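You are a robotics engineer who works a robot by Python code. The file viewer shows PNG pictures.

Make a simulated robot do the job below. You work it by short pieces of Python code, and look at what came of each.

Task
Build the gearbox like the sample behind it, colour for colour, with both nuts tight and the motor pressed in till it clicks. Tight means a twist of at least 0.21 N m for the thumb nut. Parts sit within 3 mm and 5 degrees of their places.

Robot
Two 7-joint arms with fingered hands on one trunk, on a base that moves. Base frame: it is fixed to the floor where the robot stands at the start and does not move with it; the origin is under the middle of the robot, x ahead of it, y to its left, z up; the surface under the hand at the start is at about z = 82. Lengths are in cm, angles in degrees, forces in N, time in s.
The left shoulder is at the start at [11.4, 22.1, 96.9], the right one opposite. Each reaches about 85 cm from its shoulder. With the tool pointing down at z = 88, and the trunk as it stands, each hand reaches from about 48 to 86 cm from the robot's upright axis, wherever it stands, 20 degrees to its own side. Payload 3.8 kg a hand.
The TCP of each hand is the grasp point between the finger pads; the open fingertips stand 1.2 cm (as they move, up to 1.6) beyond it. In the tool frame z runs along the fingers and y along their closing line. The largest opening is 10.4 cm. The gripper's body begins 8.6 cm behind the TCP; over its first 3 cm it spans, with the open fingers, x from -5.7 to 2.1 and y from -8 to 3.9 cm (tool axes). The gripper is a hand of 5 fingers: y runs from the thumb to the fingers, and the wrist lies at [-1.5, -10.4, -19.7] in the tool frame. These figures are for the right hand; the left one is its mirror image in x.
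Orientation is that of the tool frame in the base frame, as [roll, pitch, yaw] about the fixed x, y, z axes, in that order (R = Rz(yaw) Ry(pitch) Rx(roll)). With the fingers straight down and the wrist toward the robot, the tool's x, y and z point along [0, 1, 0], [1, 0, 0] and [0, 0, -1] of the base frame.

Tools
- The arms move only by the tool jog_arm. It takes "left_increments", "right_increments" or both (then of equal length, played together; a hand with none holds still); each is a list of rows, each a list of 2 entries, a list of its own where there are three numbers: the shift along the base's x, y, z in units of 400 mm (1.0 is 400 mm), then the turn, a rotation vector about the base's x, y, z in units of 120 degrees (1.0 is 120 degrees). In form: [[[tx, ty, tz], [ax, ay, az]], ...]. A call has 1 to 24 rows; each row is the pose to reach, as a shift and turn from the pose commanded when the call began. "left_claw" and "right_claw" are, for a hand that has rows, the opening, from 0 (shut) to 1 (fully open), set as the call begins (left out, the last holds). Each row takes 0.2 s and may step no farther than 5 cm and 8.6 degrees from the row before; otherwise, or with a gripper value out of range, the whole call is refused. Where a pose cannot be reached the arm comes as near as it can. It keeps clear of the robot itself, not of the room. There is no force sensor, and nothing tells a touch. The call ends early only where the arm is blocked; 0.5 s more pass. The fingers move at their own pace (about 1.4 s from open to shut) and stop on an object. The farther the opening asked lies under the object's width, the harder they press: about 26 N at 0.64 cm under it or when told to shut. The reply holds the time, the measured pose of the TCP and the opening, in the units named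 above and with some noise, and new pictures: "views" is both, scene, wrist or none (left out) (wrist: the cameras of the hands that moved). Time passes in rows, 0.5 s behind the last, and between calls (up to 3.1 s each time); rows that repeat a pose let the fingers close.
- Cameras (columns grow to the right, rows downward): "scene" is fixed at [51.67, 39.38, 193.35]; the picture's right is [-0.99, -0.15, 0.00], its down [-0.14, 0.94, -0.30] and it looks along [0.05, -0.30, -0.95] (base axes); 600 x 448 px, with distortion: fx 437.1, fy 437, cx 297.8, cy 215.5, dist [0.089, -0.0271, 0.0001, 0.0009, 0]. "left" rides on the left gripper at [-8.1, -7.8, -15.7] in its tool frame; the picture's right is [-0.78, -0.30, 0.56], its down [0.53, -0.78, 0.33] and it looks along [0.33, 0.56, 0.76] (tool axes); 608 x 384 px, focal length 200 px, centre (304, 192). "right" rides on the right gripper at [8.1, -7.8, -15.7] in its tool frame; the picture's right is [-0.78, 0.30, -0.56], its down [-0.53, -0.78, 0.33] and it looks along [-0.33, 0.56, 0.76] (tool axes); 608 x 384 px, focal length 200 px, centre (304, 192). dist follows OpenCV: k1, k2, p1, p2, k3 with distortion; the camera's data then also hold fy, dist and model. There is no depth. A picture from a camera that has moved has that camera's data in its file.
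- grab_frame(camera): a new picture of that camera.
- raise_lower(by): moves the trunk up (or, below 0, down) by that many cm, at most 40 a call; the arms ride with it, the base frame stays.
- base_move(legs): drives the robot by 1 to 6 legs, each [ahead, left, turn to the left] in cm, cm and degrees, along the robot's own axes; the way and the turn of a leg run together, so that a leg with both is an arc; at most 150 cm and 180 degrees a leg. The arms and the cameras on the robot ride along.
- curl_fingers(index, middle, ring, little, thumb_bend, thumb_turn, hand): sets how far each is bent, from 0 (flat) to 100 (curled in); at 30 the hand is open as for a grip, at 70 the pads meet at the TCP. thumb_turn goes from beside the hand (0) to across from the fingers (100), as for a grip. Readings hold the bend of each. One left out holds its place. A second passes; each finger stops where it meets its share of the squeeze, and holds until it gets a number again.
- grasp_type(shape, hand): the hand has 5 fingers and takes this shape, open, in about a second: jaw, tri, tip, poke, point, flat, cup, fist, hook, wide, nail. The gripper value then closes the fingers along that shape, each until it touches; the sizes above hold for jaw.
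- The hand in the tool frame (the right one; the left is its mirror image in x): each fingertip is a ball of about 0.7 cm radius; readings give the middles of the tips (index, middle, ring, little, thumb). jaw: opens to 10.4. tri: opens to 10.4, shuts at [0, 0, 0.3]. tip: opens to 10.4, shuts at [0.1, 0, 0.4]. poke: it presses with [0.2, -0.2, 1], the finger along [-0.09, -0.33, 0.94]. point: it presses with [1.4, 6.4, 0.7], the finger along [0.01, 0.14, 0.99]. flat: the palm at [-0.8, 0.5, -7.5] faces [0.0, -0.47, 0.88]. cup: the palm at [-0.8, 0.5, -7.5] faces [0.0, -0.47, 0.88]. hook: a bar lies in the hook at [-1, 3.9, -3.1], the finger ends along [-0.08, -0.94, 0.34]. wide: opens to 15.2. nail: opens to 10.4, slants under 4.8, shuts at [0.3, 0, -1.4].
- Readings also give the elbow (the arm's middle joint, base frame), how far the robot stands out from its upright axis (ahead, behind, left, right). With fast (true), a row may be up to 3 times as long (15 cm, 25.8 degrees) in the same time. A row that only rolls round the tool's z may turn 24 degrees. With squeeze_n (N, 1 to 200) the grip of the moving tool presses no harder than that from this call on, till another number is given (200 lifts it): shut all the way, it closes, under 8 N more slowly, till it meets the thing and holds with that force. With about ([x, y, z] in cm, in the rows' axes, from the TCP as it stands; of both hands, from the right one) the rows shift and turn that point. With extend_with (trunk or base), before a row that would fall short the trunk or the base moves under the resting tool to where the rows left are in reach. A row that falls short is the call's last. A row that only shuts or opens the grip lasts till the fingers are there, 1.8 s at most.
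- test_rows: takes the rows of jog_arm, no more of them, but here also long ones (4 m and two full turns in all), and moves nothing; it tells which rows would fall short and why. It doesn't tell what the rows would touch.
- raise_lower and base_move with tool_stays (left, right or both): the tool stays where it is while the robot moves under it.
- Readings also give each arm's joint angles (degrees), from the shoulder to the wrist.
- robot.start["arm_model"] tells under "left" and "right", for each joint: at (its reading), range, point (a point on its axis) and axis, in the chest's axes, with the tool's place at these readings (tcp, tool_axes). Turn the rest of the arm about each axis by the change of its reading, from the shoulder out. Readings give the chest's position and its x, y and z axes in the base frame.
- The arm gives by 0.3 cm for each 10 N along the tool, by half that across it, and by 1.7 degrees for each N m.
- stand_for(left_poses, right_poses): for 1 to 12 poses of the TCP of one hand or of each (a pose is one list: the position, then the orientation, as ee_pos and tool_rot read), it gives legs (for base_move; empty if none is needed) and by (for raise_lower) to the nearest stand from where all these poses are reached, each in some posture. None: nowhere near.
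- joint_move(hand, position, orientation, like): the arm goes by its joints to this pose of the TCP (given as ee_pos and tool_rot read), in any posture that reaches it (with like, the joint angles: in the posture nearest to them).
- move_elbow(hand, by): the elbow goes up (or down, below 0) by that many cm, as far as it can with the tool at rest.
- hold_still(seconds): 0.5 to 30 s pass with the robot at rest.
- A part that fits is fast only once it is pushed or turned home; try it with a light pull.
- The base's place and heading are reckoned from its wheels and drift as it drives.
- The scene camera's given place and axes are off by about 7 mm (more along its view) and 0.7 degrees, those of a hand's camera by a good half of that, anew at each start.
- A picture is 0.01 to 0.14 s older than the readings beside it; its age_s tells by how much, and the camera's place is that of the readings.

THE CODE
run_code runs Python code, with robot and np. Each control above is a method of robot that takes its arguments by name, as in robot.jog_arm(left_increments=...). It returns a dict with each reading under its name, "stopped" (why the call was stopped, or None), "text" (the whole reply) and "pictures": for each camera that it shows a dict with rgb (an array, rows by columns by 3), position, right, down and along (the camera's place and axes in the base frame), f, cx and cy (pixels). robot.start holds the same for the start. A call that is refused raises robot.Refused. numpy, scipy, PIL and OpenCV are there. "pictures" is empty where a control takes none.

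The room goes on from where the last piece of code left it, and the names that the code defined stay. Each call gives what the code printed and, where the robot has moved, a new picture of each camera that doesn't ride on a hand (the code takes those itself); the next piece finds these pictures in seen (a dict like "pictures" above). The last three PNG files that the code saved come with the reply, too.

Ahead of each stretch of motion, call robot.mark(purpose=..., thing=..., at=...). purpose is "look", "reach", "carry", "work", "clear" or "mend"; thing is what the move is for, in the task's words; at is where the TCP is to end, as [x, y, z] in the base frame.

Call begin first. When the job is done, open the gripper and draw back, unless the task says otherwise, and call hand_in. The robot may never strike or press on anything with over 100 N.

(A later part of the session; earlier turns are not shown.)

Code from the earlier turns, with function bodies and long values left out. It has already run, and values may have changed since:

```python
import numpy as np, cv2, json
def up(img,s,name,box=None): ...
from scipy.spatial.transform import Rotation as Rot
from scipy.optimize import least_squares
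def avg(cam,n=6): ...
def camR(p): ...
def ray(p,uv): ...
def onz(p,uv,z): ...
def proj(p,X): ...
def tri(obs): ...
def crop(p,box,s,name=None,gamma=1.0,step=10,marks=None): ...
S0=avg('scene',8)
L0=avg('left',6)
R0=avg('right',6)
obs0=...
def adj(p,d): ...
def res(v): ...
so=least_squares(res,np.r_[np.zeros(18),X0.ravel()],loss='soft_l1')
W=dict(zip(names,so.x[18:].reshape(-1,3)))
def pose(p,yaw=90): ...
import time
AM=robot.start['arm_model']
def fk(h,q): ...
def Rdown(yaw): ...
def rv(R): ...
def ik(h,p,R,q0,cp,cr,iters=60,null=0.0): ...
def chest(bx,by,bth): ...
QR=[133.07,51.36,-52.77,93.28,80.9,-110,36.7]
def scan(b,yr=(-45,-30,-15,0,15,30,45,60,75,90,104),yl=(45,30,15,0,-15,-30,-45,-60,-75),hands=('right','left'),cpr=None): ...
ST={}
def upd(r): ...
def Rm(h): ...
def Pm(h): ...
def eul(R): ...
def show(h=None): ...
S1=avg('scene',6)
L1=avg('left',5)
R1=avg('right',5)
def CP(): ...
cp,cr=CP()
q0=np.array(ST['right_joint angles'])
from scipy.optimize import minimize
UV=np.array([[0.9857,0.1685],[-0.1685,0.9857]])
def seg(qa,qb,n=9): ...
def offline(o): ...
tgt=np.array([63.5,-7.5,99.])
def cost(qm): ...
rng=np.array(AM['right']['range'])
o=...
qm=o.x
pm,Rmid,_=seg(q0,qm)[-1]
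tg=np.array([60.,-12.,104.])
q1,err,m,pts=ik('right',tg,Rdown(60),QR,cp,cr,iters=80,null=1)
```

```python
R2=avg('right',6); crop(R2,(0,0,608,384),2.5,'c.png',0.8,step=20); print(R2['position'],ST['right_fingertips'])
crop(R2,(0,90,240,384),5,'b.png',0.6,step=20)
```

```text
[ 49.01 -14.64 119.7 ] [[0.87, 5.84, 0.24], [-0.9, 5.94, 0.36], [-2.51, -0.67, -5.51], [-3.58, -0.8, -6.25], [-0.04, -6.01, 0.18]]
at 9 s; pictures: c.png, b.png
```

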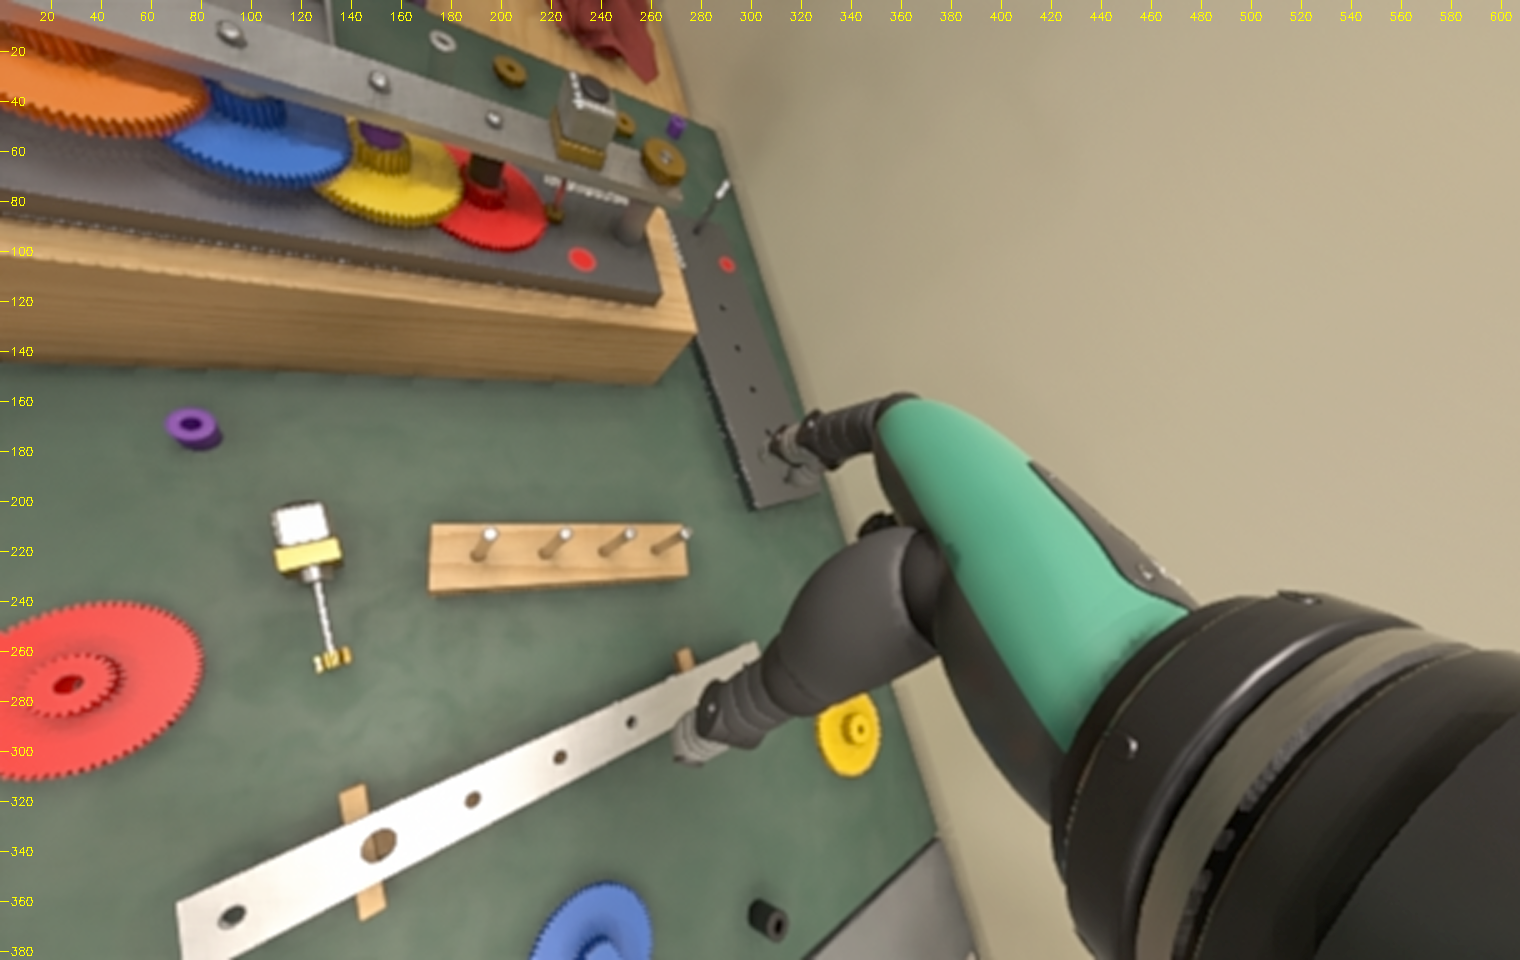

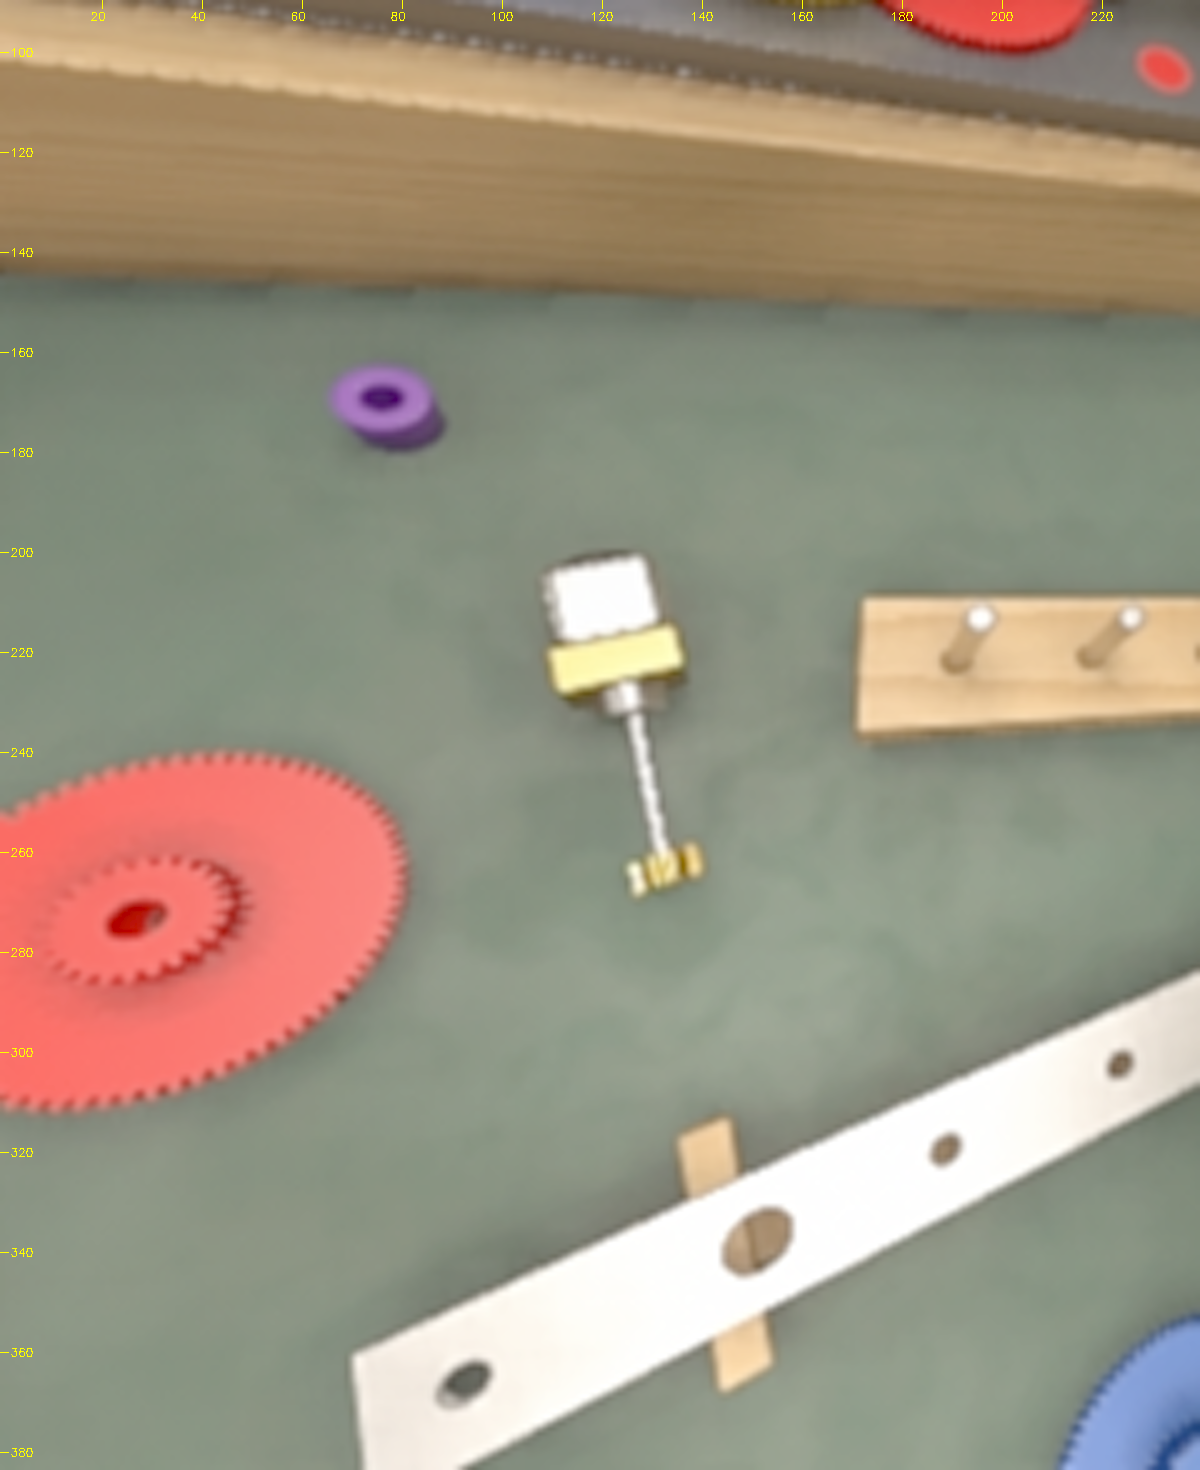

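```python
from scipy.ndimage import gaussian_filter, map_coordinates
MOUNT={'S':np.array(so.x[:6]),'L':np.array(so.x[6:12]),'R':np.array(so.x[12:18])}
VIEWS={}  # name -> dict(p,cam,stand,obs,dp)
def addview(n,p,cam,stand=1): VIEWS[n]=dict(p=p,cam=cam,stand=stand,obs={},dp=np.zeros(6),st=dict(ST))
STAND={0:np.zeros(3),1:np.zeros(3)}
def vcam(n,mount=None,stand=None,dp=None):
    V=VIEWS[n]; q=adj(V['p'],(MOUNT[V['cam']] if mount is None else mount)+(V['dp'] if dp is None else dp))
    s=STAND[V['stand']] if stand is None else stand
    if V['cam']!='S' and np.any(s):
        Rz=Rot.from_euler('z',s[2],degrees=True).as_matrix(); c=np.array([50,0,0.])
        q['position']=Rz@(q['position']-c)+c+[s[0],s[1],0]
        for k in ('right','down','along'): q[k]=Rz@q[k]
    return q
SIG={'S':0.75,'L':0.5,'R':0.9}
def polymask(pts,x0,y0,w,h,ss=8):
    m=np.zeros((h*ss,w*ss),np.uint8)
    cv2.fillPoly(m,[np.round(((pts-[x0,y0]+0.5)*ss-0.5)*16).astype(np.int32)],255,cv2.LINE_AA,4)
    return m.reshape(h,ss,w,ss).mean((1,3))/255.
def circ(X,r,n=48,R=None):
    a=np.linspace(0,2*np.pi,n,endpoint=False); c=np.stack([np.cos(a),np.sin(a),0*a],1)*r
    return np.array(X)+(c if R is None else c@R.T)
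def fitdisc(q,X,r,sig,pad=2.5,search=3,fitr=False):
    c=proj(q,X); pts=proj(q,circ(X,r)); img=q['flt']
    if ((np.array(X)-q['position'])@q['along'])<3: return None
    def ev(d,sc=1.,dm=None):
        dm=d if dm is None else dm
        pp=c+(pts-c)*sc+d; pw=pts+dm
        x0,y0=np.floor(pw.min(0)-pad-3).astype(int); x1,y1=np.ceil(pw.max(0)+pad+4).astype(int)
        if x0<-3 or y0<-3 or x1>img.shape[1]+3 or y1>img.shape[0]+3: return None
        x0=max(x0,0);y0=max(y0,0);x1=min(x1,img.shape[1]);y1=min(y1,img.shape[0])
        m=gaussian_filter(polymask(pp,x0,y0,x1-x0,y1-y0),sig)
        dd=pw-(c+dm); w=polymask(c+dm+dd*(1+pad/np.linalg.norm(dd,axis=1))[:,None],x0,y0,x1-x0,y1-y0).ravel()
        yy,xx=np.mgrid[y0:y1,x0:x1]; A=np.stack([m.ravel(),np.ones(m.size)],1)*w[:,None]
        B=img[y0:y1,x0:x1].reshape(-1,3)*w[:,None]; co=np.linalg.lstsq(A,B,rcond=None)[0]
        e=((A@co-B)**2).sum(); c0=np.linalg.lstsq(A[:,1:],B,rcond=None)[0]
        return e/(((A[:,1:]@c0-B)**2).sum()+1e-6), co[0]
    best=None
    for dx in np.arange(-search,search+.1,1):
        for dy in np.arange(-search,search+.1,1):
            e=ev(np.array([dx,dy]))
            if e is None: continue
            s=np.linalg.norm(e[1])*(1-e[0])
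            if best is None or s>best[0]: best=(s,np.array([dx,dy]))
    if best is None: return None
    d=best[1]; sc=1.
    for it in range(2):
        dm=d.copy(); f=lambda v:(ev(v[:2],v[2] if fitr else 1.,dm) or [9])[0]
        x=np.r_[d,sc] if fitr else d
        o=minimize(f,x,method='Nelder-Mead',options=dict(xatol=.01,fatol=1e-5,initial_simplex=np.vstack([x,x+np.diag([.4,.4,.08][:len(x)])])))
        d=o.x[:2]; sc=o.x[2] if fitr else 1.
    return c+d,o.fun,sc*r
for n,p,c,s in [('S',S1,'S',1),('S0',S0,'S',1),('L0',L0,'L',0),('R0',R0,'R',0),('L1',L1,'L',1),('R1',R1,'R',1),('R2',R2,'R',1)]: addview(n,p,c,s)
W['Sdot']=tri([(vcam('R1'),(47.5,149.5)),(vcam('R2'),(232.5,103.3))])[0]
W['tubeL']=tri([(vcam('S'),(314,339)),(vcam('L1'),(353.3,273.8))])[0]
W['nutA']=tri([(vcam('S'),(240.5,355.7)),(vcam('L1'),(312.5,207))])[0]
W['nutB']=tri([(vcam('S'),(287.5,361.5)),(vcam('L1'),(325.5,253.8))])[0]
W['purR']=tri([(vcam('S'),(367.8,210.8)),(vcam('R2'),(75.6,168.7))])[0]
for k in ('Sdot','tubeL','nutA','nutB','purR'): print(k,W[k])
RAD=dict(h1=.42,h2=.42,h3=.42,h4=.42,dot=.8,Sdot=.8,b0=.45,b2=.43,b3=.43,b4=.43,bm=.75,b5=.45,yel=.42,blu=.42,ora=.42,red=.42,w1=.42,w2=.42,tubeL=.45,tubeR=.45,purR=.42,nutA=.4,nutB=.4,sh1=.33,sh2=.33,sh3=.33,sh4=.33)
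def measure(n,keys=None,search=3,thr=0.35,verbose=True,fitr=True):
    q=vcam(n); out=[]
    for k in (keys or RAD):
        pad=1.5 if k.startswith('sh') else (1.5 if VIEWS[n]['cam']=='S' and k[0] not in 'hd' else 2.2)
        f=fitdisc(q,W[k],RAD[k],SIG[VIEWS[n]['cam']],pad=pad,search=search,fitr=fitr)
        if f is None: continue
        ok=f[1]<thr and 0.6<f[2]/RAD[k]<1.4
        if ok: VIEWS[n]['obs'][k]=f[0]
        out.append('%s%s%s e%.2f r%.2f'%('' if ok else 'X',k,np.round(f[0]-proj(q,W[k]),1),f[1],f[2]))
    if verbose: print(n,'; '.join(out))
t=time.time()
for n in VIEWS: measure(n,search=2)
print(time.time()-t)
```

```text
Sdot [57.08 11.68 92.39]
tubeL [48.43 35.48 86.14]
nutA [65.21 41.76 82.99]
nutB [53.89 41.36 82.88]
purR [38.85  0.9  83.32]
S h1[-0.   0.1] e0.12 r0.35; h2[0.1 0.1] e0.08 r0.33; h3[ 0.2 -0.1] e0.08 r0.25; Xh4[0.2 0. ] e0.05 r0.20; dot[0.1 0.1] e0.03 r0.78; XSdot[-4.6  3.1] e0.28 r1.48; b0[0.1 0.2] e0.05 r0.40; b2[0.1 0.1] e0.04 r0.26; b3[0.1 0.1] e0.06 r0.30; Xb4[0.2 0.2] e0.07 r0.25; bm[0.1 0.2] e0.05 r0.74; b5[0.2 0.2] e0.05 r0.36; yel[-0.1  0. ] e0.07 r0.28; Xblu[ 0.1 -0.1] e0.03 r0.25; ora[0.1 0.2] e0.04 r0.31; red[ 0. -0.] e0.06 r0.40; w1[0.  0.1] e0.06 r0.36; Xw2[-1.  -2.4] e0.54 r0.27; XtubeL[0.1 6.5] e0.14 r2.82; tubeR[0.  0.2] e0.31 r0.27; purR[-0.6  0.2] e0.16 r0.32; nutA[0.3 0.5] e0.05 r0.38; nutB[0.1 0.4] e0.05 r0.44; sh1[0.2 0.1] e0.17 r0.22; Xsh2[0.1 0.2] e0.12 r0.11; Xsh3[0.  0.4] e0.22 r0.20; Xsh4[0.1 0.2] e0.21 r0.14
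S0 h1[-0.1  0.1] e0.12 r0.33; h2[0.1 0.1] e0.08 r0.33; h3[ 0.1 -0.1] e0.09 r0.28; Xh4[0.2 0.1] e0.05 r0.22; dot[0.1 0.1] e0.02 r0.78; XSdot[-4.7  3.2] e0.28 r1.52; b0[0.1 0.2] e0.05 r0.39; b2[0.1 0.1] e0.04 r0.26; b3[0.1 0.1] e0.06 r0.30; Xb4[0.2 0.2] e0.07 r0.22; bm[0.1 0.2] e0.05 r0.73; b5[0.2 0.2] e0.04 r0.34; yel[-0.1  0.1] e0.07 r0.33; Xblu[ 0.1 -0. ] e0.02 r0.24; ora[0.1 0.2] e0.05 r0.31; red[0.1 0. ] e0.06 r0.39; w1[0.1 0.1] e0.05 r0.36; w2[0.1 0. ] e0.08 r0.35; tubeL[0.1 0.5] e0.13 r0.43; XtubeR[-0.   0.3] e0.26 r0.24; purR[-0.6  0.2] e0.15 r0.28; nutA[0.3 0.5] e0.06 r0.38; nutB[0.1 0.3] e0.04 r0.43; sh1[0.2 0.2] e0.15 r0.23; Xsh2[0.  0.2] e0.12 r0.11; Xsh3[0.1 0.3] e0.17 r0.16; Xsh4[0.2 0.3] e0.23 r0.13
L0 h1[0.1 0.3] e0.16 r0.34; Xh2[ 5.2 -3.1] e0.42 r2.16; h3[0.2 0.3] e0.23 r0.33; h4[-0.1  0.5] e0.28 r0.31; dot[-0.   0.1] e0.08 r0.86; XSdot[ 0.8 -2.6] e0.59 r0.62; b0[0.  0.4] e0.05 r0.41; b2[0.1 0.1] e0.05 r0.43; w1[-0.2 -0.1] e0.24 r0.36; w2[-0.   0.1] e0.13 r0.38; XtubeL[-1.7 -3.5] e0.68 r0.61; purR[-2.2 -1. ] e0.06 r0.43; XnutA[1.3 0.4] e0.41 r0.77; XnutB[-0.7 -7.2] e0.16 r1.54; Xsh1[0.1 0.3] e0.39 r0.33; Xsh2[-0.1  0.3] e0.41 r0.32; sh3[0.1 0.2] e0.31 r0.32; sh4[0.2 0.1] e0.14 r0.29
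R0 h1[0.3 0.4] e0.13 r0.33; h2[0.2 0.3] e0.09 r0.34; Xh3[0.3 0.5] e0.12 r0.17; h4[-0.1  0.3] e0.12 r0.33; dot[-0.   0.1] e0.06 r0.81; b0[0.  0.2] e0.02 r0.28; b2[ 0. -0.] e0.01 r0.31; b3[ 0.2 -0.1] e0.02 r0.34; b4[ 0.1 -0.1] e0.01 r0.35; bm[0.4 0.1] e0.02 r0.67; b5[-0.1  0.2] e0.03 r0.33; Xyel[-0.  -0.1] e0.30 r0.18; Xblu[ 0.1 -0.1] e0.02 r0.20; ora[0.1 0.1] e0.02 r0.33; red[0.1 0.3] e0.08 r0.38; tubeR[-0.1  0.1] e0.03 r0.43; sh1[-0.4  0.3] e0.27 r0.30; sh2[-0.1  0.2] e0.34 r0.20; sh3[-0.   0.1] e0.33 r0.20; sh4[-0.2 -0.3] e0.16 r0.27
L1 h1[1.4 0.1] e0.08 r0.35; h2[1.5 0.2] e0.15 r0.36; h3[1.7 0.1] e0.09 r0.36; h4[1.7 0.1] e0.19 r0.39; dot[ 1.3 -0.2] e0.09 r0.83; XSdot[-36.7 -27.5] e1.00 r6.14; w1[ 1.5 -0.2] e0.10 r0.35; w2[ 1.6 -0.1] e0.03 r0.38; tubeL[0.1 0.3] e0.06 r0.44; nutA[-0.1 -0.2] e0.07 r0.38; nutB[0. 0.] e0.09 r0.41
R1 h1[-0.   1.4] e0.08 r0.34; h2[-0.   1.3] e0.11 r0.28; h3[0.  1.6] e0.16 r0.27; Xh4[-0.1  1.3] e0.03 r0.22; dot[-0.   1.3] e0.05 r0.82; Sdot[-0.  0.] e0.04 r0.81; Xb0[-0.3  1.2] e0.02 r0.20; b2[-0.1  1.2] e0.01 r0.33; b3[-0.2  1.2] e0.02 r0.32; b4[-0.2  1.5] e0.02 r0.34; bm[-0.   1.6] e0.03 r0.69; b5[-0.6  2.2] e0.04 r0.38; Xyel[0.  0.8] e0.22 r0.14; Xblu[ 2.7 -4.8] e0.47 r1.56; Xw1[-6.1  5.3] e9.00 r1.32; Xsh1[-6.5  3.2] e0.99 r1.55; Xsh2[-0.4  1.1] e0.21 r0.17; sh3[-0.4  1.2] e0.10 r0.27; sh4[-0.6  1.3] e0.15 r0.30
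R2 Xh1[-1.6  1.4] e0.09 r0.18; Xh2[-1.5  1.3] e0.06 r0.24; Xh3[-1.4  1.4] e0.04 r0.21; Xh4[0.5 3. ] e0.50 r0.87; dot[-1.3  1.3] e0.04 r0.93; Sdot[-0.1  0.1] e0.05 r0.85; Xb0[-0.1 -1.1] e0.08 r1.22; b2[-1.8  2.5] e0.05 r0.34; b3[-1.8  3. ] e0.03 r0.39; b4[-2.5  3.5] e0.02 r0.39; bm[-3.3  4.4] e0.04 r0.74; b5[-5.4  5.1] e0.05 r0.42; yel[-0.8  2.3] e0.06 r0.26; red[-6.4  3.3] e0.07 r0.42; Xw1[3.5 4. ] e0.21 r0.63; Xw2[ 3.4 -3.9] e0.09 r1.57; XtubeL[-2.6 -2.9] e0.65 r1.40; purR[-1.7  0.4] e0.01 r0.40; XnutA[-1.2 -0.3] e0.32 r0.19; nutB[-1.3 -1.1] e0.14 r0.35; sh1[-1.9  1.4] e0.34 r0.31; Xsh2[-1.6  1.5] e0.35 r0.16; sh3[-1.8  1.3] e0.21 r0.22; sh4[-2.1  1.1] e0.12 r0.26
37.05627989768982
at 9 s; pictures: none, as the robot has not moved
```

```python
from scipy.sparse import lil_matrix
MAN={}  # manual observations: (view,key)->uv
for k,o in obs0.items():
    if k in ('plC2','purR','stLb','shb1','shb4'): continue
    for c,uv in o.items(): MAN[({'S':'S0','L':'L0','R':'R0'}[c],k)]=np.array(uv,float)
for k,uv in dict(stLt=(337.7,141),stRt=(480,19),Snut=(448,107.5),Smot=(493,122),Ss1=(526.5,173.8),Ss2=(588.3,220.8),plC=(508,56.5),blockTop2=(389,151),Splate2=(408.5,154),blkL=(339.7,202),purL=(292.7,190.8)).items(): MAN[('L1',k)]=np.array(uv,float)
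for k,uv in dict(stLt=(46.5,24),stRt=(224.5,129.5),Snut=(21,75.7),blockTop=(130,129),Splate=(100,130.3),rackC=(149.5,283.5),blkR=(305.7,250.7),yel=(294.5,195.7)).items(): MAN[('R1',k)]=np.array(uv,float)
for k,uv in dict(stLt=(290.3,72.5),Snut=(266,62.3),Smot=(237.3,35.3),Ss1=(197,46.8),Ss2=(151,31.7),Ss3=(92,12.7),blockTop=(278,131.5),Splate=(264,117),rackC=(171,235.7),blkR=(310.3,369.8),purL=(270.7,47.3),h1=(288.7,122.3),h2=(294.7,138.5),h3=(300.7,155)).items(): MAN[('R2',k)]=np.array(uv,float)
PSIG=np.array([.025,.025,.025,.06,.06,.06])
def BA(verbose=True):
    vn=[n for n in VIEWS if VIEWS[n]['obs'] or any(a==n for a,b in MAN)]
    O=[]
    for n in vn:
        for k,uv in VIEWS[n]['obs'].items(): O.append((n,k,uv,0.45 if k.startswith('sh') else 0.22))
    for (n,k),uv in MAN.items():
        if k not in VIEWS[n]['obs']: O.append((n,k,uv,0.6))
    from collections import Counter
    cnt=Counter(o[1] for o in O); O=[o for o in O if cnt[o[1]]>1]
    pk=sorted({o[1] for o in O}); pi={k:i for i,k in enumerate(pk)}
    sts=[s for s in STAND if s!=REF and any(VIEWS[n]['stand']==s for n in vn)]
    nS=18+3*len(sts); nV=nS+6*len(vn)
    x0=np.r_[MOUNT['S'],MOUNT['L'],MOUNT['R'],np.ravel([STAND[s] for s in sts]),np.ravel([VIEWS[n]['dp'] for n in vn]),np.ravel([W[k] for k in pk])]
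    by={n:[o for o in O if o[0]==n] for n in vn}
    arr={n:(np.array([pi[o[1]] for o in by[n]],int),np.array([o[2] for o in by[n]]),np.array([o[3] for o in by[n]])) for n in vn}
    def unpack(x):
        M={c:x[6*i:6*i+6] for i,c in enumerate('SLR')}; SS={s:x[18+3*i:21+3*i] for i,s in enumerate(sts)}; SS[REF]=np.zeros(3)
        return M,SS,x[nS:nV].reshape(-1,6),x[nV:].reshape(-1,3)
    def f(x):
        M,SS,D,X=unpack(x); r=[]
        for i,n in enumerate(vn):
            if not len(by[n]): continue
            q=vcam(n,M[VIEWS[n]['cam']],SS[VIEWS[n]['stand']],D[i]); a,uv,s=arr[n]
            r.append(((np.atleast_2d(proj(q,X[a]))-uv)/s[:,None]).ravel())
        r.append((D/np.array([PSIG*(0.01 if VIEWS[n]['cam']=='S' else 1) for n in vn])).ravel())
        r+= [M['S']/[.7,.7,1.2,.6,.6,.6],M['L']/[.3,.3,.4,.35,.35,.35],M['R']/[.3,.3,.4,.35,.35,.35]]+[SS[s]/[.6,.6,.6] for s in sts]
        h=[X[pi[k]] for k in ('h1','h2','h3','h4')]
        r+=[(h[0]-2*h[1]+h[2])/.005,(h[1]-2*h[2]+h[3])/.005,[(h[0][2]-h[3][2])/.01,(X[pi['dot']][2]-h[0][2])/.04]]
        return np.concatenate(r)
    so=least_squares(f,x0,loss='soft_l1',max_nfev=25)
    M,SS,D,X=unpack(so.x)
    for c in M: MOUNT[c]=M[c].copy()
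    for s in SS: STAND[s]=SS[s].copy()
    for i,n in enumerate(vn): VIEWS[n]['dp']=D[i].copy()
    for k in pk: W[k]=X[pi[k]].copy()
    C=np.linalg.inv(so.jac.T@so.jac); sd=np.sqrt(np.diag(C))
    global WSD; WSD={k:sd[nV+3*pi[k]:nV+3*pi[k]+3] for k in pk}
    if verbose:
        print('cost',so.cost,'n',len(so.fun)-len(x0))
        for i,c in enumerate('SLR'): print(c,MOUNT[c],'+-',sd[6*i:6*i+6])
        print(STAND)
        for n in vn:
            q=vcam(n); e=[(o[1],proj(q,W[o[1]])-o[2],o[3]) for o in by[n]]
            if e: print(n,'dp',VIEWS[n]['dp'],'rms %.2f'%np.sqrt(np.mean([x[1]**2 for x in e])),[(k,np.round(d,1)) for k,d,s in e if np.abs(d).max()>3*s])
REF=1
t=time.time();BA();print(time.time()-t)
for k in W: print(k,W[k],WSD.get(k))
```

```text
cost 42.628204931929645 n 248
S [ 0.16  0.37 -0.17  0.12 -0.16 -0.24] +- [0.35 0.39 0.6  0.18 0.17 0.23]
L [-0.11 -0.03  0.4  -0.1   0.33 -0.18] +- [0.24 0.22 0.29 0.19 0.18 0.19]
R [-0.1  -0.03 -0.19  0.18  0.16  0.1 ] +- [0.18 0.14 0.24 0.18 0.16 0.19]
{0: array([-0.11, -0.13, -0.13]), 1: array([0., 0., 0.])}
S dp [-0. -0. -0.  0. -0. -0.] rms 0.07 []
S0 dp [ 0.  0.  0. -0.  0. -0.] rms 0.16 []
L0 dp [ 0.02 -0.01  0.   -0.01  0.03 -0.01] rms 0.27 []
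R0 dp [-0.02 -0.   -0.01 -0.03 -0.08 -0.02] rms 0.19 []
L1 dp [-0.02  0.01 -0.    0.   -0.01  0.01] rms 0.20 []
R1 dp [ 0.01  0.   -0.02 -0.   -0.    0.02] rms 0.27 []
R2 dp [ 0.01  0.    0.1   0.04  0.2  -0.  ] rms 0.29 []
9.060509443283081
yel [ 83.23 -22.58  83.63] [0.23 0.2  0.46]
blu [ 59.78 -30.61  83.43] [0.21 0.3  0.69]
ora [ 40.07 -33.3   83.45] [0.17 0.22 0.52]
red [ 37.38 -11.94  83.48] [0.15 0.16 0.43]
blkR [ 71.57 -32.49  84.32] [0.29 0.29 0.6 ]
tubeR [ 33.92 -21.3   86.11] [0.18 0.16 0.45]
b0 [ 72.12 -15.77  83.55] [0.16 0.16 0.45]
b2 [ 62.37 -18.1   83.53] [0.12 0.15 0.44]
b3 [ 57.71 -19.22  83.48] [0.11 0.14 0.45]
b4 [ 53.02 -20.33  83.53] [0.11 0.15 0.49]
bm [ 48.92 -21.33  83.41] [0.11 0.15 0.46]
b5 [ 43.83 -22.53  83.4 ] [0.13 0.16 0.46]
sh1 [64.65 -6.38 89.5 ] [0.13 0.15 0.41]
sh2 [60.68 -6.5  89.51] [0.12 0.15 0.42]
sh3 [56.68 -6.55 89.53] [0.1  0.15 0.4 ]
sh4 [52.68 -6.62 89.53] [0.1  0.15 0.4 ]
shb1 [64.76 -6.19 84.21] None
shb4 [52.67 -6.46 84.22] None
h4 [78.01  5.81 83.68] [0.21 0.22 0.44]
h3 [76.85 10.47 83.68] [0.21 0.23 0.44]
h2 [75.69 15.12 83.68] [0.21 0.26 0.44]
h1 [74.53 19.77 83.68] [0.22 0.28 0.44]
dot [75.84 26.01 83.74] [0.25 0.32 0.44]
stRt [79.26  0.72 90.74] [0.23 0.2  0.42]
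stRb [79.31  0.77 83.78] [0.25 0.21 0.48]
stLt [72.2  28.94 90.8 ] [0.25 0.34 0.42]
stLb [72.12 29.05 84.12] None
w1 [61.95 26.28 82.63] [0.2  0.31 0.45]
w2 [55.76 27.5  82.55] [0.2  0.32 0.46]
blkL [62.8  34.49 84.43] [0.26 0.37 0.53]
purL [71.75 45.91 83.7 ] [0.31 0.45 0.49]
purR [39.02  0.91 83.35] [0.15 0.19 0.42]
Snut [60.36 14.88 99.81] [0.15 0.23 0.36]
Smot [ 55.2   13.98 102.06] [0.14 0.23 0.35]
Ss1 [51.05 13.32 98.59] [0.14 0.23 0.36]
Ss2 [46.31 12.53 98.56] [0.14 0.22 0.35]
Ss3 [41.58 11.79 98.55] [0.16 0.23 0.37]
blockTop [66.74  9.96 90.65] [0.18 0.22 0.41]
blockTop2 [64.87 21.67 90.36] [0.24 0.28 0.47]
Splate [63.02 10.82 92.54] [0.16 0.22 0.4 ]
Splate2 [61.52 19.62 92.5 ] [0.22 0.27 0.47]
plC [75.33 -2.12 83.73] [0.21 0.2  0.46]
plC2 [67.65 29.66 82.87] None
rackC [50.25 -8.67 84.01] [0.11 0.15 0.44]
Sdot [57.13 11.43 92.8 ] [0.14 0.25 0.41]
tubeL [48.41 35.5  86.33] [0.22 0.37 0.45]
nutA [65.07 41.74 83.32] [0.26 0.41 0.46]
nutB [53.84 41.32 83.15] [0.24 0.41 0.44]
at 9 s; pictures: none, as the robot has not moved
```

```python
from scipy.spatial.transform import Slerp
CMD={'right':(tg.copy(),Rdown(60)),'left':(Pm('left'),Rm('left'))}
def dense(p0,R0,wps,rad):
    P=[np.array(p0,float)]+[np.array(w[0],float) for w in wps]; Rs=[R0]+[w[1] for w in wps]
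    L=[max(np.linalg.norm(P[i+1]-P[i]),np.degrees(np.linalg.norm(rv(Rs[i+1]@Rs[i].T)))*0.56,1e-4) for i in range(len(wps))]
    cs=np.r_[0,np.cumsum(L)]; sl=Slerp(cs,Rot.from_matrix(np.array(Rs)))
    def at(s): s=min(max(s,0),cs[-1]); return np.array([np.interp(s,cs,[p[k] for p in P]) for k in range(3)]),sl(s).as_matrix()
    rr=[0]+[min(rad,L[i-1]*(.5 if i>1 else .7),L[i]*(.5 if i<len(L)-1 else .7)) for i in range(1,len(L))]+[0]
    def f(s):
        for i in range(1,len(L)):
            if abs(s-cs[i])<rr[i]:
                t=(s-cs[i]+rr[i])/(2*rr[i]); a,Ra=at(cs[i]-rr[i]); b,Rb=at(cs[i]); c,Rc=at(cs[i]+rr[i])
                return (1-t)**2*a+2*t*(1-t)*b+t*t*c, Rot.from_rotvec((1-t)**2*rv(Ra@Rb.T)+t*t*rv(Rc@Rb.T)).as_matrix()@Rb
        return at(s)
    return f,cs[-1]
def plan(h,wps,v=4.0,acc=1.3,rad=4.0,n=None):
    f,Lt=dense(*CMD[h],wps,rad)
    if n is None:
        n=int(np.ceil(Lt/v+v/acc)) if Lt>v*v/acc else int(np.ceil(2*np.sqrt(Lt/acc)))
        n=max(n,1)
    ta=min(v/acc,n/2); tt=np.arange(1,n+1); vv=Lt/(n-ta)
    s=np.where(tt<ta,0.5*vv*tt**2/ta,np.where(tt>n-ta,Lt-0.5*vv*(n-tt)**2/ta,vv*(tt-ta/2)))
    return [f(x) for x in s]
def torows(h,poses):
    p0,R0=CMD[h]; return [[[float(x) for x in (p-p0)/40],[float(x) for x in np.degrees(rv(R@R0.T))/120]] for p,R in poses]
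LOG=[]
def run(right=None,left=None,rc=None,lc=None,sq=None,quiet=False,**kw):
    ps={h:list(p) for h,p in (('right',right),('left',left)) if p is not None}
    n=max(len(p) for p in ps.values())
    for h in ps: ps[h]+= [ps[h][-1]]*(n-len(ps[h]))
    chunks=int(np.ceil(n/24)); m=int(np.ceil(n/chunks))
    for i in range(0,n,m):
        a=dict(kw)
        for h in ps: a[h+'_increments']=torows(h,ps[h][i:i+m])
        if i==0:
            if rc is not None: a['right_claw']=float(rc)
            if lc is not None: a['left_claw']=float(lc)
            if sq is not None: a['squeeze_n']=sq
        r=upd(robot.jog_arm(**a)); LOG.append(r['text'])
        bad=r['stopped'] is not None
        for h in ps:
            CMD[h]=ps[h][i:i+m][-1]
            e=Pm(h)-CMD[h][0]; er=np.degrees(rv(Rm(h)@CMD[h][1].T))
            if not quiet: print(h,'n',len(ps[h][i:i+m]),'at',Pm(h),'err',e,er,'open',ST[h+'_opening'],'q',np.round(ST[h+'_joint angles']),'elb',np.round(ST[h+'_elbow']))
            if bad: CMD[h]=(Pm(h),Rm(h))
        if bad: print('STOPPED',r['stopped']); return r
    return r
def go(h,wps,claw=None,sq=None,hold=0,**kw):
    p=plan(h,wps,**kw); p+= [p[-1]]*hold
    return run(**{h:p,('rc' if h=='right' else 'lc'):claw,'sq':sq})
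def grip(h,claw,sq=None,n=1):
    r=run(**{h:[CMD[h]]*n,('rc' if h=='right' else 'lc'):claw,'sq':sq}); print('tips',ST[h+'_fingertips'],ST[h+'_bend']); return r
def test(h,wps,**kw):
    p=plan(h,wps,**kw); k=max(1,int(np.ceil(len(p)/24))); p=p[::-1][::k][::-1]
    print(len(p),robot.test_rows(**{h+'_increments':torows(h,p)})['text'].split('\n')[0])
def mark(purpose,thing,at): robot.mark(purpose=purpose,thing=thing,at=[round(float(x),2) for x in at])
def snap(n,h,k=5):
    p=avg(h,k); addview(n,p,h[0].upper()); return vcam(n)
V3=lambda *a: np.array(a,float)
mark('reach','first shaft',W['sh1']+[0,0,-0.9])
r=go('right',[(W['sh1']+[0,0,6],Rdown(60)),(W['sh1']+[0,0,2.5],Rdown(60))],claw=0.3)
print(ST['right_fingertips'])
q=snap('R3','right'); print(q['position'],VIEWS['R3']['p']['position']-Pm('right'))
crop(q,(0,0,608,384),2.5,'c.png',0.8,step=20)
tips=[Pm('right')+Rm('right')@np.array(t) for t in ST['right_fingertips']]
crop(q,(240,180,360,290),10,'b.png',0.7,marks=np.vstack([proj(q,tips),proj(q,[W['sh1'],W['sh2']])]))
```

```text
right n 7 at [64.77 -6.38 92.08] err [0.12 0.   0.08] [-0.09  0.05 -0.1 ] open 3.07 q [114.  58. -68. 100. 101. -77.  -7.] elb [ 40. -38.  99.]
[[0.96, 2.26, 0.4], [-0.83, 2.27, 0.43], [-2.48, -0.68, -5.6], [-3.52, -0.73, -6.03], [0.09, -2.46, 0.33]]
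[ 53.63  -8.96 107.85] [-10.95  -2.57  15.67]
at 11 s; pictures: scene, c.png, b.png
```

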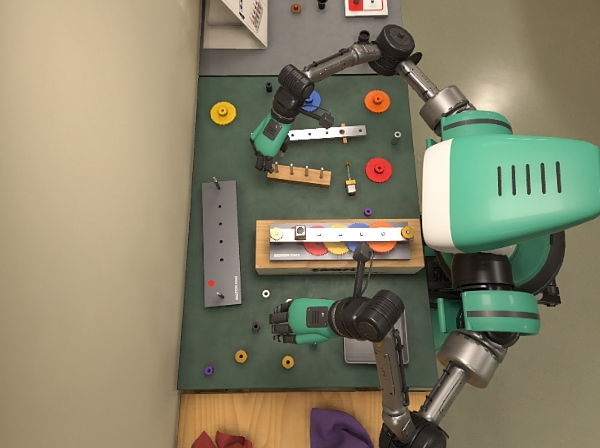

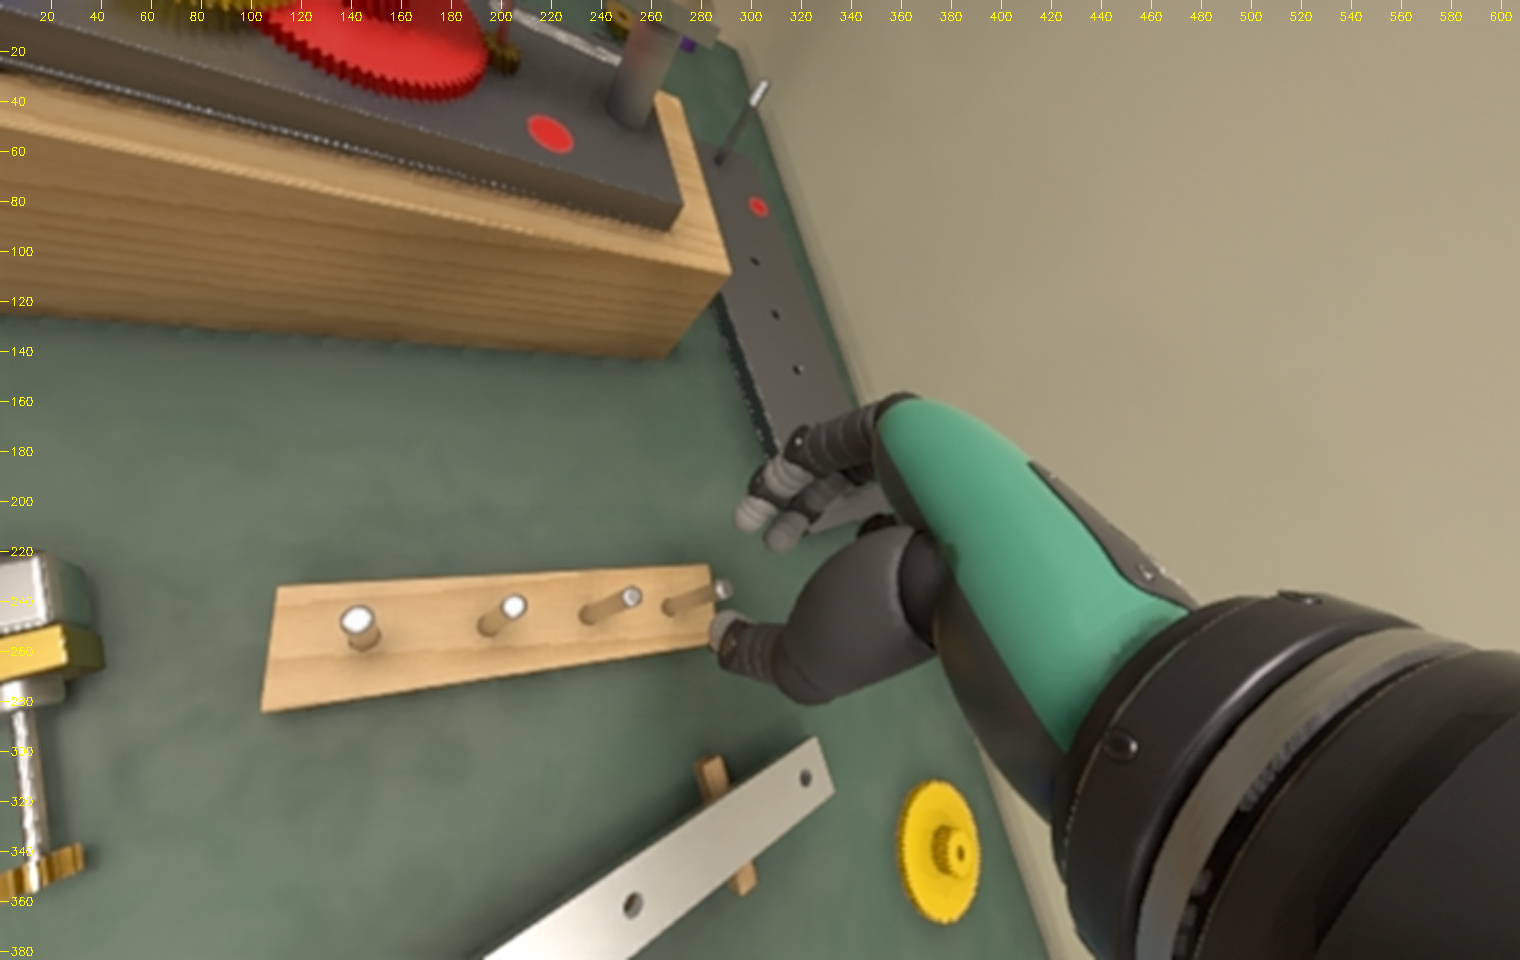

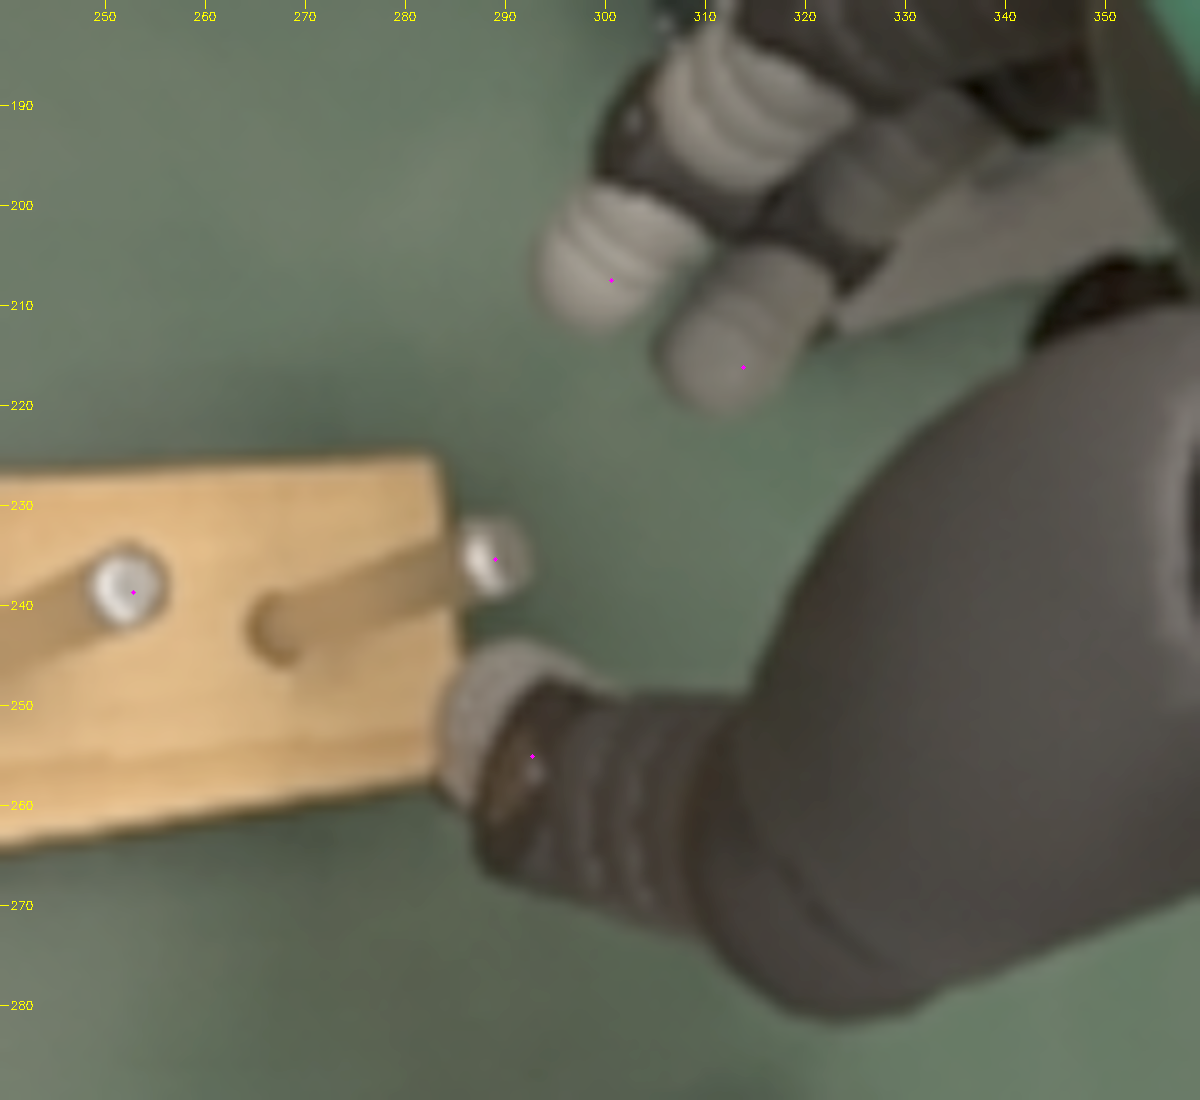

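```python
measure('R3',['h1','h2','h3','dot','Sdot','b0','b2','yel','sh2','sh3','sh4'],search=2)
for k,uv in dict(stLt=(304.5,33),blockTop=(291,108.3),Splate=(272.5,81),rackC=(104,284),sh1=(288.8,235)).items(): MAN[('R3',k)]=np.array(uv,float)
import inspect
# nominal mount of the hand cameras in the tool frame
def nomcam(h):
    s=1 if h=='right' else -1
    p=VIEWS['R0' if h=='right' else 'L0']['p']
    return s
for n,h in [('R0','right'),('R1','right'),('R2','right'),('R3','right'),('L0','left'),('L1','left')]:
    p=VIEWS[n]['p']; st=VIEWS[n]['st'] if n in('R3','R2','R1','L1') else robot.start
    if n in('R1',): continue
    R=Rot.from_euler('xyz',st[h+'_tool_rot'],degrees=True).as_matrix()
    print(n,R.T@(p['position']-np.array(st[h+'_ee_pos'])),np.round((R.T@camR(p)).T.ravel(),4).tolist())
for c in ('right','left'):
    p=robot.start['pictures'].get(c); print(c,p is not None)
crop(L1,(240,150,360,330),7,'b.png',0.7,marks=proj(vcam('L1'),[Pm('left')+Rm('left')@np.array(t) for t in ST['left_fingertips']]))
```

```text
R3 h1[-1.3 -0.4] e0.09 r0.33; h2[-1.2 -0.2] e0.07 r0.30; h3[-1.5 -0.2] e0.27 r0.30; dot[-1.2 -0.3] e0.05 r0.88; Sdot[-1.1 -0.2] e0.04 r0.81; b0[-0.7  0.1] e0.02 r0.39; b2[-0.7  0.2] e0.08 r0.42; yel[-1.1 -0.7] e0.05 r0.37; Xsh2[-1.2 -0.4] e0.36 r0.27; sh3[-0.9 -0.3] e0.07 r0.28; sh4[-1.4  0.3] e0.05 r0.28
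R0 [  8.05  -7.73 -15.61] [-0.7763, 0.2956, -0.5567, -0.5348, -0.7764, 0.3334, -0.3337, 0.5565, 0.7609]
R2 [  8.07  -7.82 -15.72] [-0.7753, 0.2943, -0.5588, -0.5348, -0.7767, 0.3329, -0.336, 0.5569, 0.7596]
R3 [  8.18  -7.74 -15.66] [-0.7755, 0.2967, -0.5573, -0.5366, -0.7748, 0.3342, -0.3327, 0.5582, 0.7601]
L0 [ -7.96  -7.76 -15.54] [-0.7775, -0.2941, 0.5558, 0.5325, -0.7781, 0.3332, 0.3344, 0.555, 0.7616]
L1 [ -8.15  -7.62 -15.69] [-0.7763, -0.2967, 0.5562, 0.5351, -0.7765, 0.3326, 0.3332, 0.5558, 0.7616]
right True
left True
at 11 s; pictures: b.png
```

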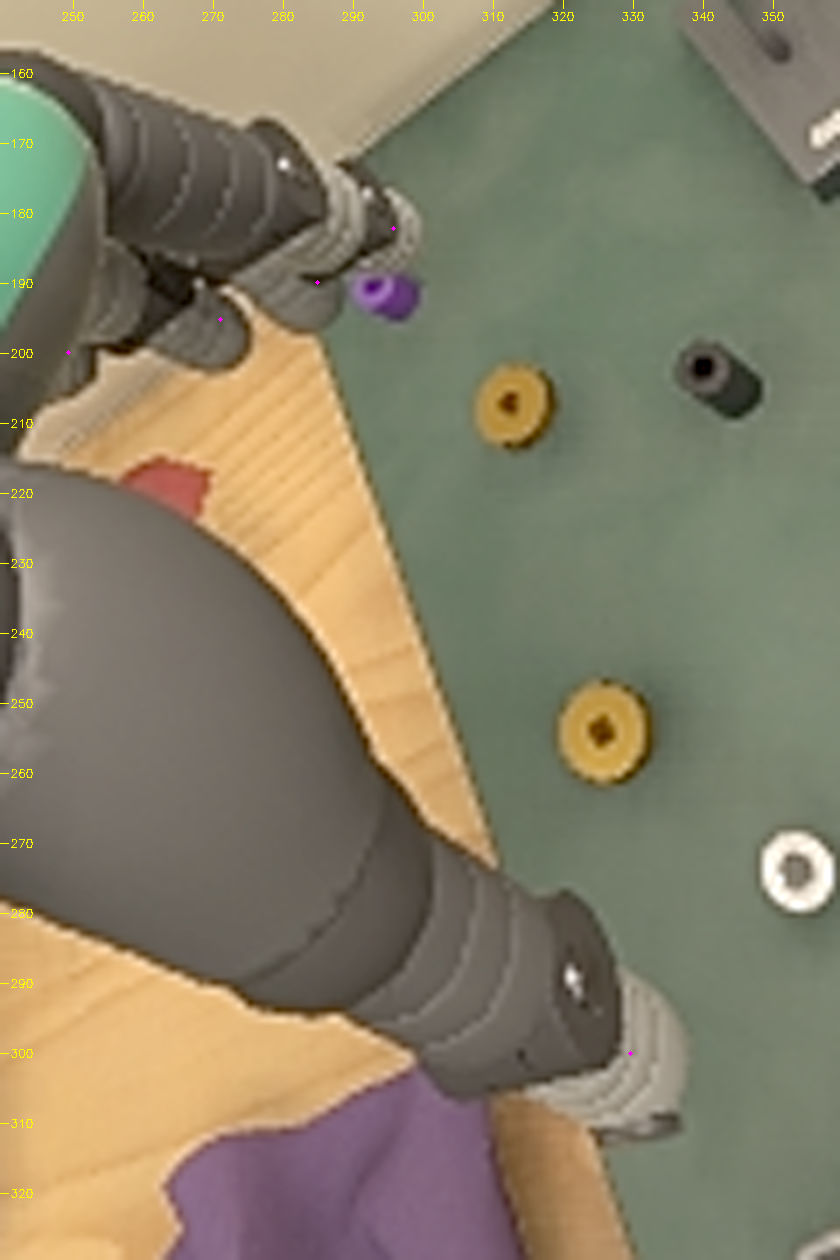

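```python
TC={}
for h in ('right','left'):
    p=robot.start['pictures'][h]; R=Rot.from_euler('xyz',robot.start[h+'_tool_rot'],degrees=True).as_matrix()
    print(R.T@(p['position']-np.array(robot.start[h+'_ee_pos'])),np.round((R.T@camR(p)).T.ravel(),4).tolist(),p['position'])
def ortho(M): U,_,Vt=np.linalg.svd(M); return U@Vt
Rc=ortho(np.array([[-0.7765,0.2957,-0.5564],[-0.5345,-0.7768,0.3332],[-0.3337,0.5561,0.7612]]).T)
TC['R']=(V3(8.08,-7.77,-15.66),Rc)
Mx=np.diag([-1,1,1.]); TC['L']=(Mx@TC['R'][0],Mx@Rc@Mx)
def toolcam(c,mount=None):
    t,R=TC[c]; return adj(dict(position=t,right=R[:,0],down=R[:,1],along=R[:,2],f=199.5,cx=304.,cy=192.),MOUNT[c] if mount is None else mount)
def toolpose(n):
    """tool pose in view n as refined by the adjustment"""
    q=vcam(n); tc=toolcam(VIEWS[n]['cam']); R=camR(q)@camR(tc).T; return q['position']-R@tc['position'],R
tipsR=np.array(ST['right_fingertips'])
print(proj(toolcam('R'),tipsR[[0,1,4]]))
print(proj(toolcam('L'),np.array(ST['left_fingertips'])))
```

```text
[  8.05  -7.73 -15.61] [-0.7763, 0.2956, -0.5567, -0.5348, -0.7764, 0.3334, -0.3337, 0.5565, 0.7609] [ 44.6  -18.35 128.07]
[ -7.96  -7.76 -15.54] [-0.7775, -0.2941, 0.5558, 0.5325, -0.7781, 0.3332, 0.3344, 0.555, 0.7616] [ 42.06  14.27 122.06]
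[[300.08 206.36]
 [313.28 215.05]
 [292.15 253.84]]
[[295.32 180.77]
 [284.54 188.61]
 [270.59 193.93]
 [248.89 198.56]
 [329.16 298.04]]
at 11 s; pictures: none, as the robot has not moved
```

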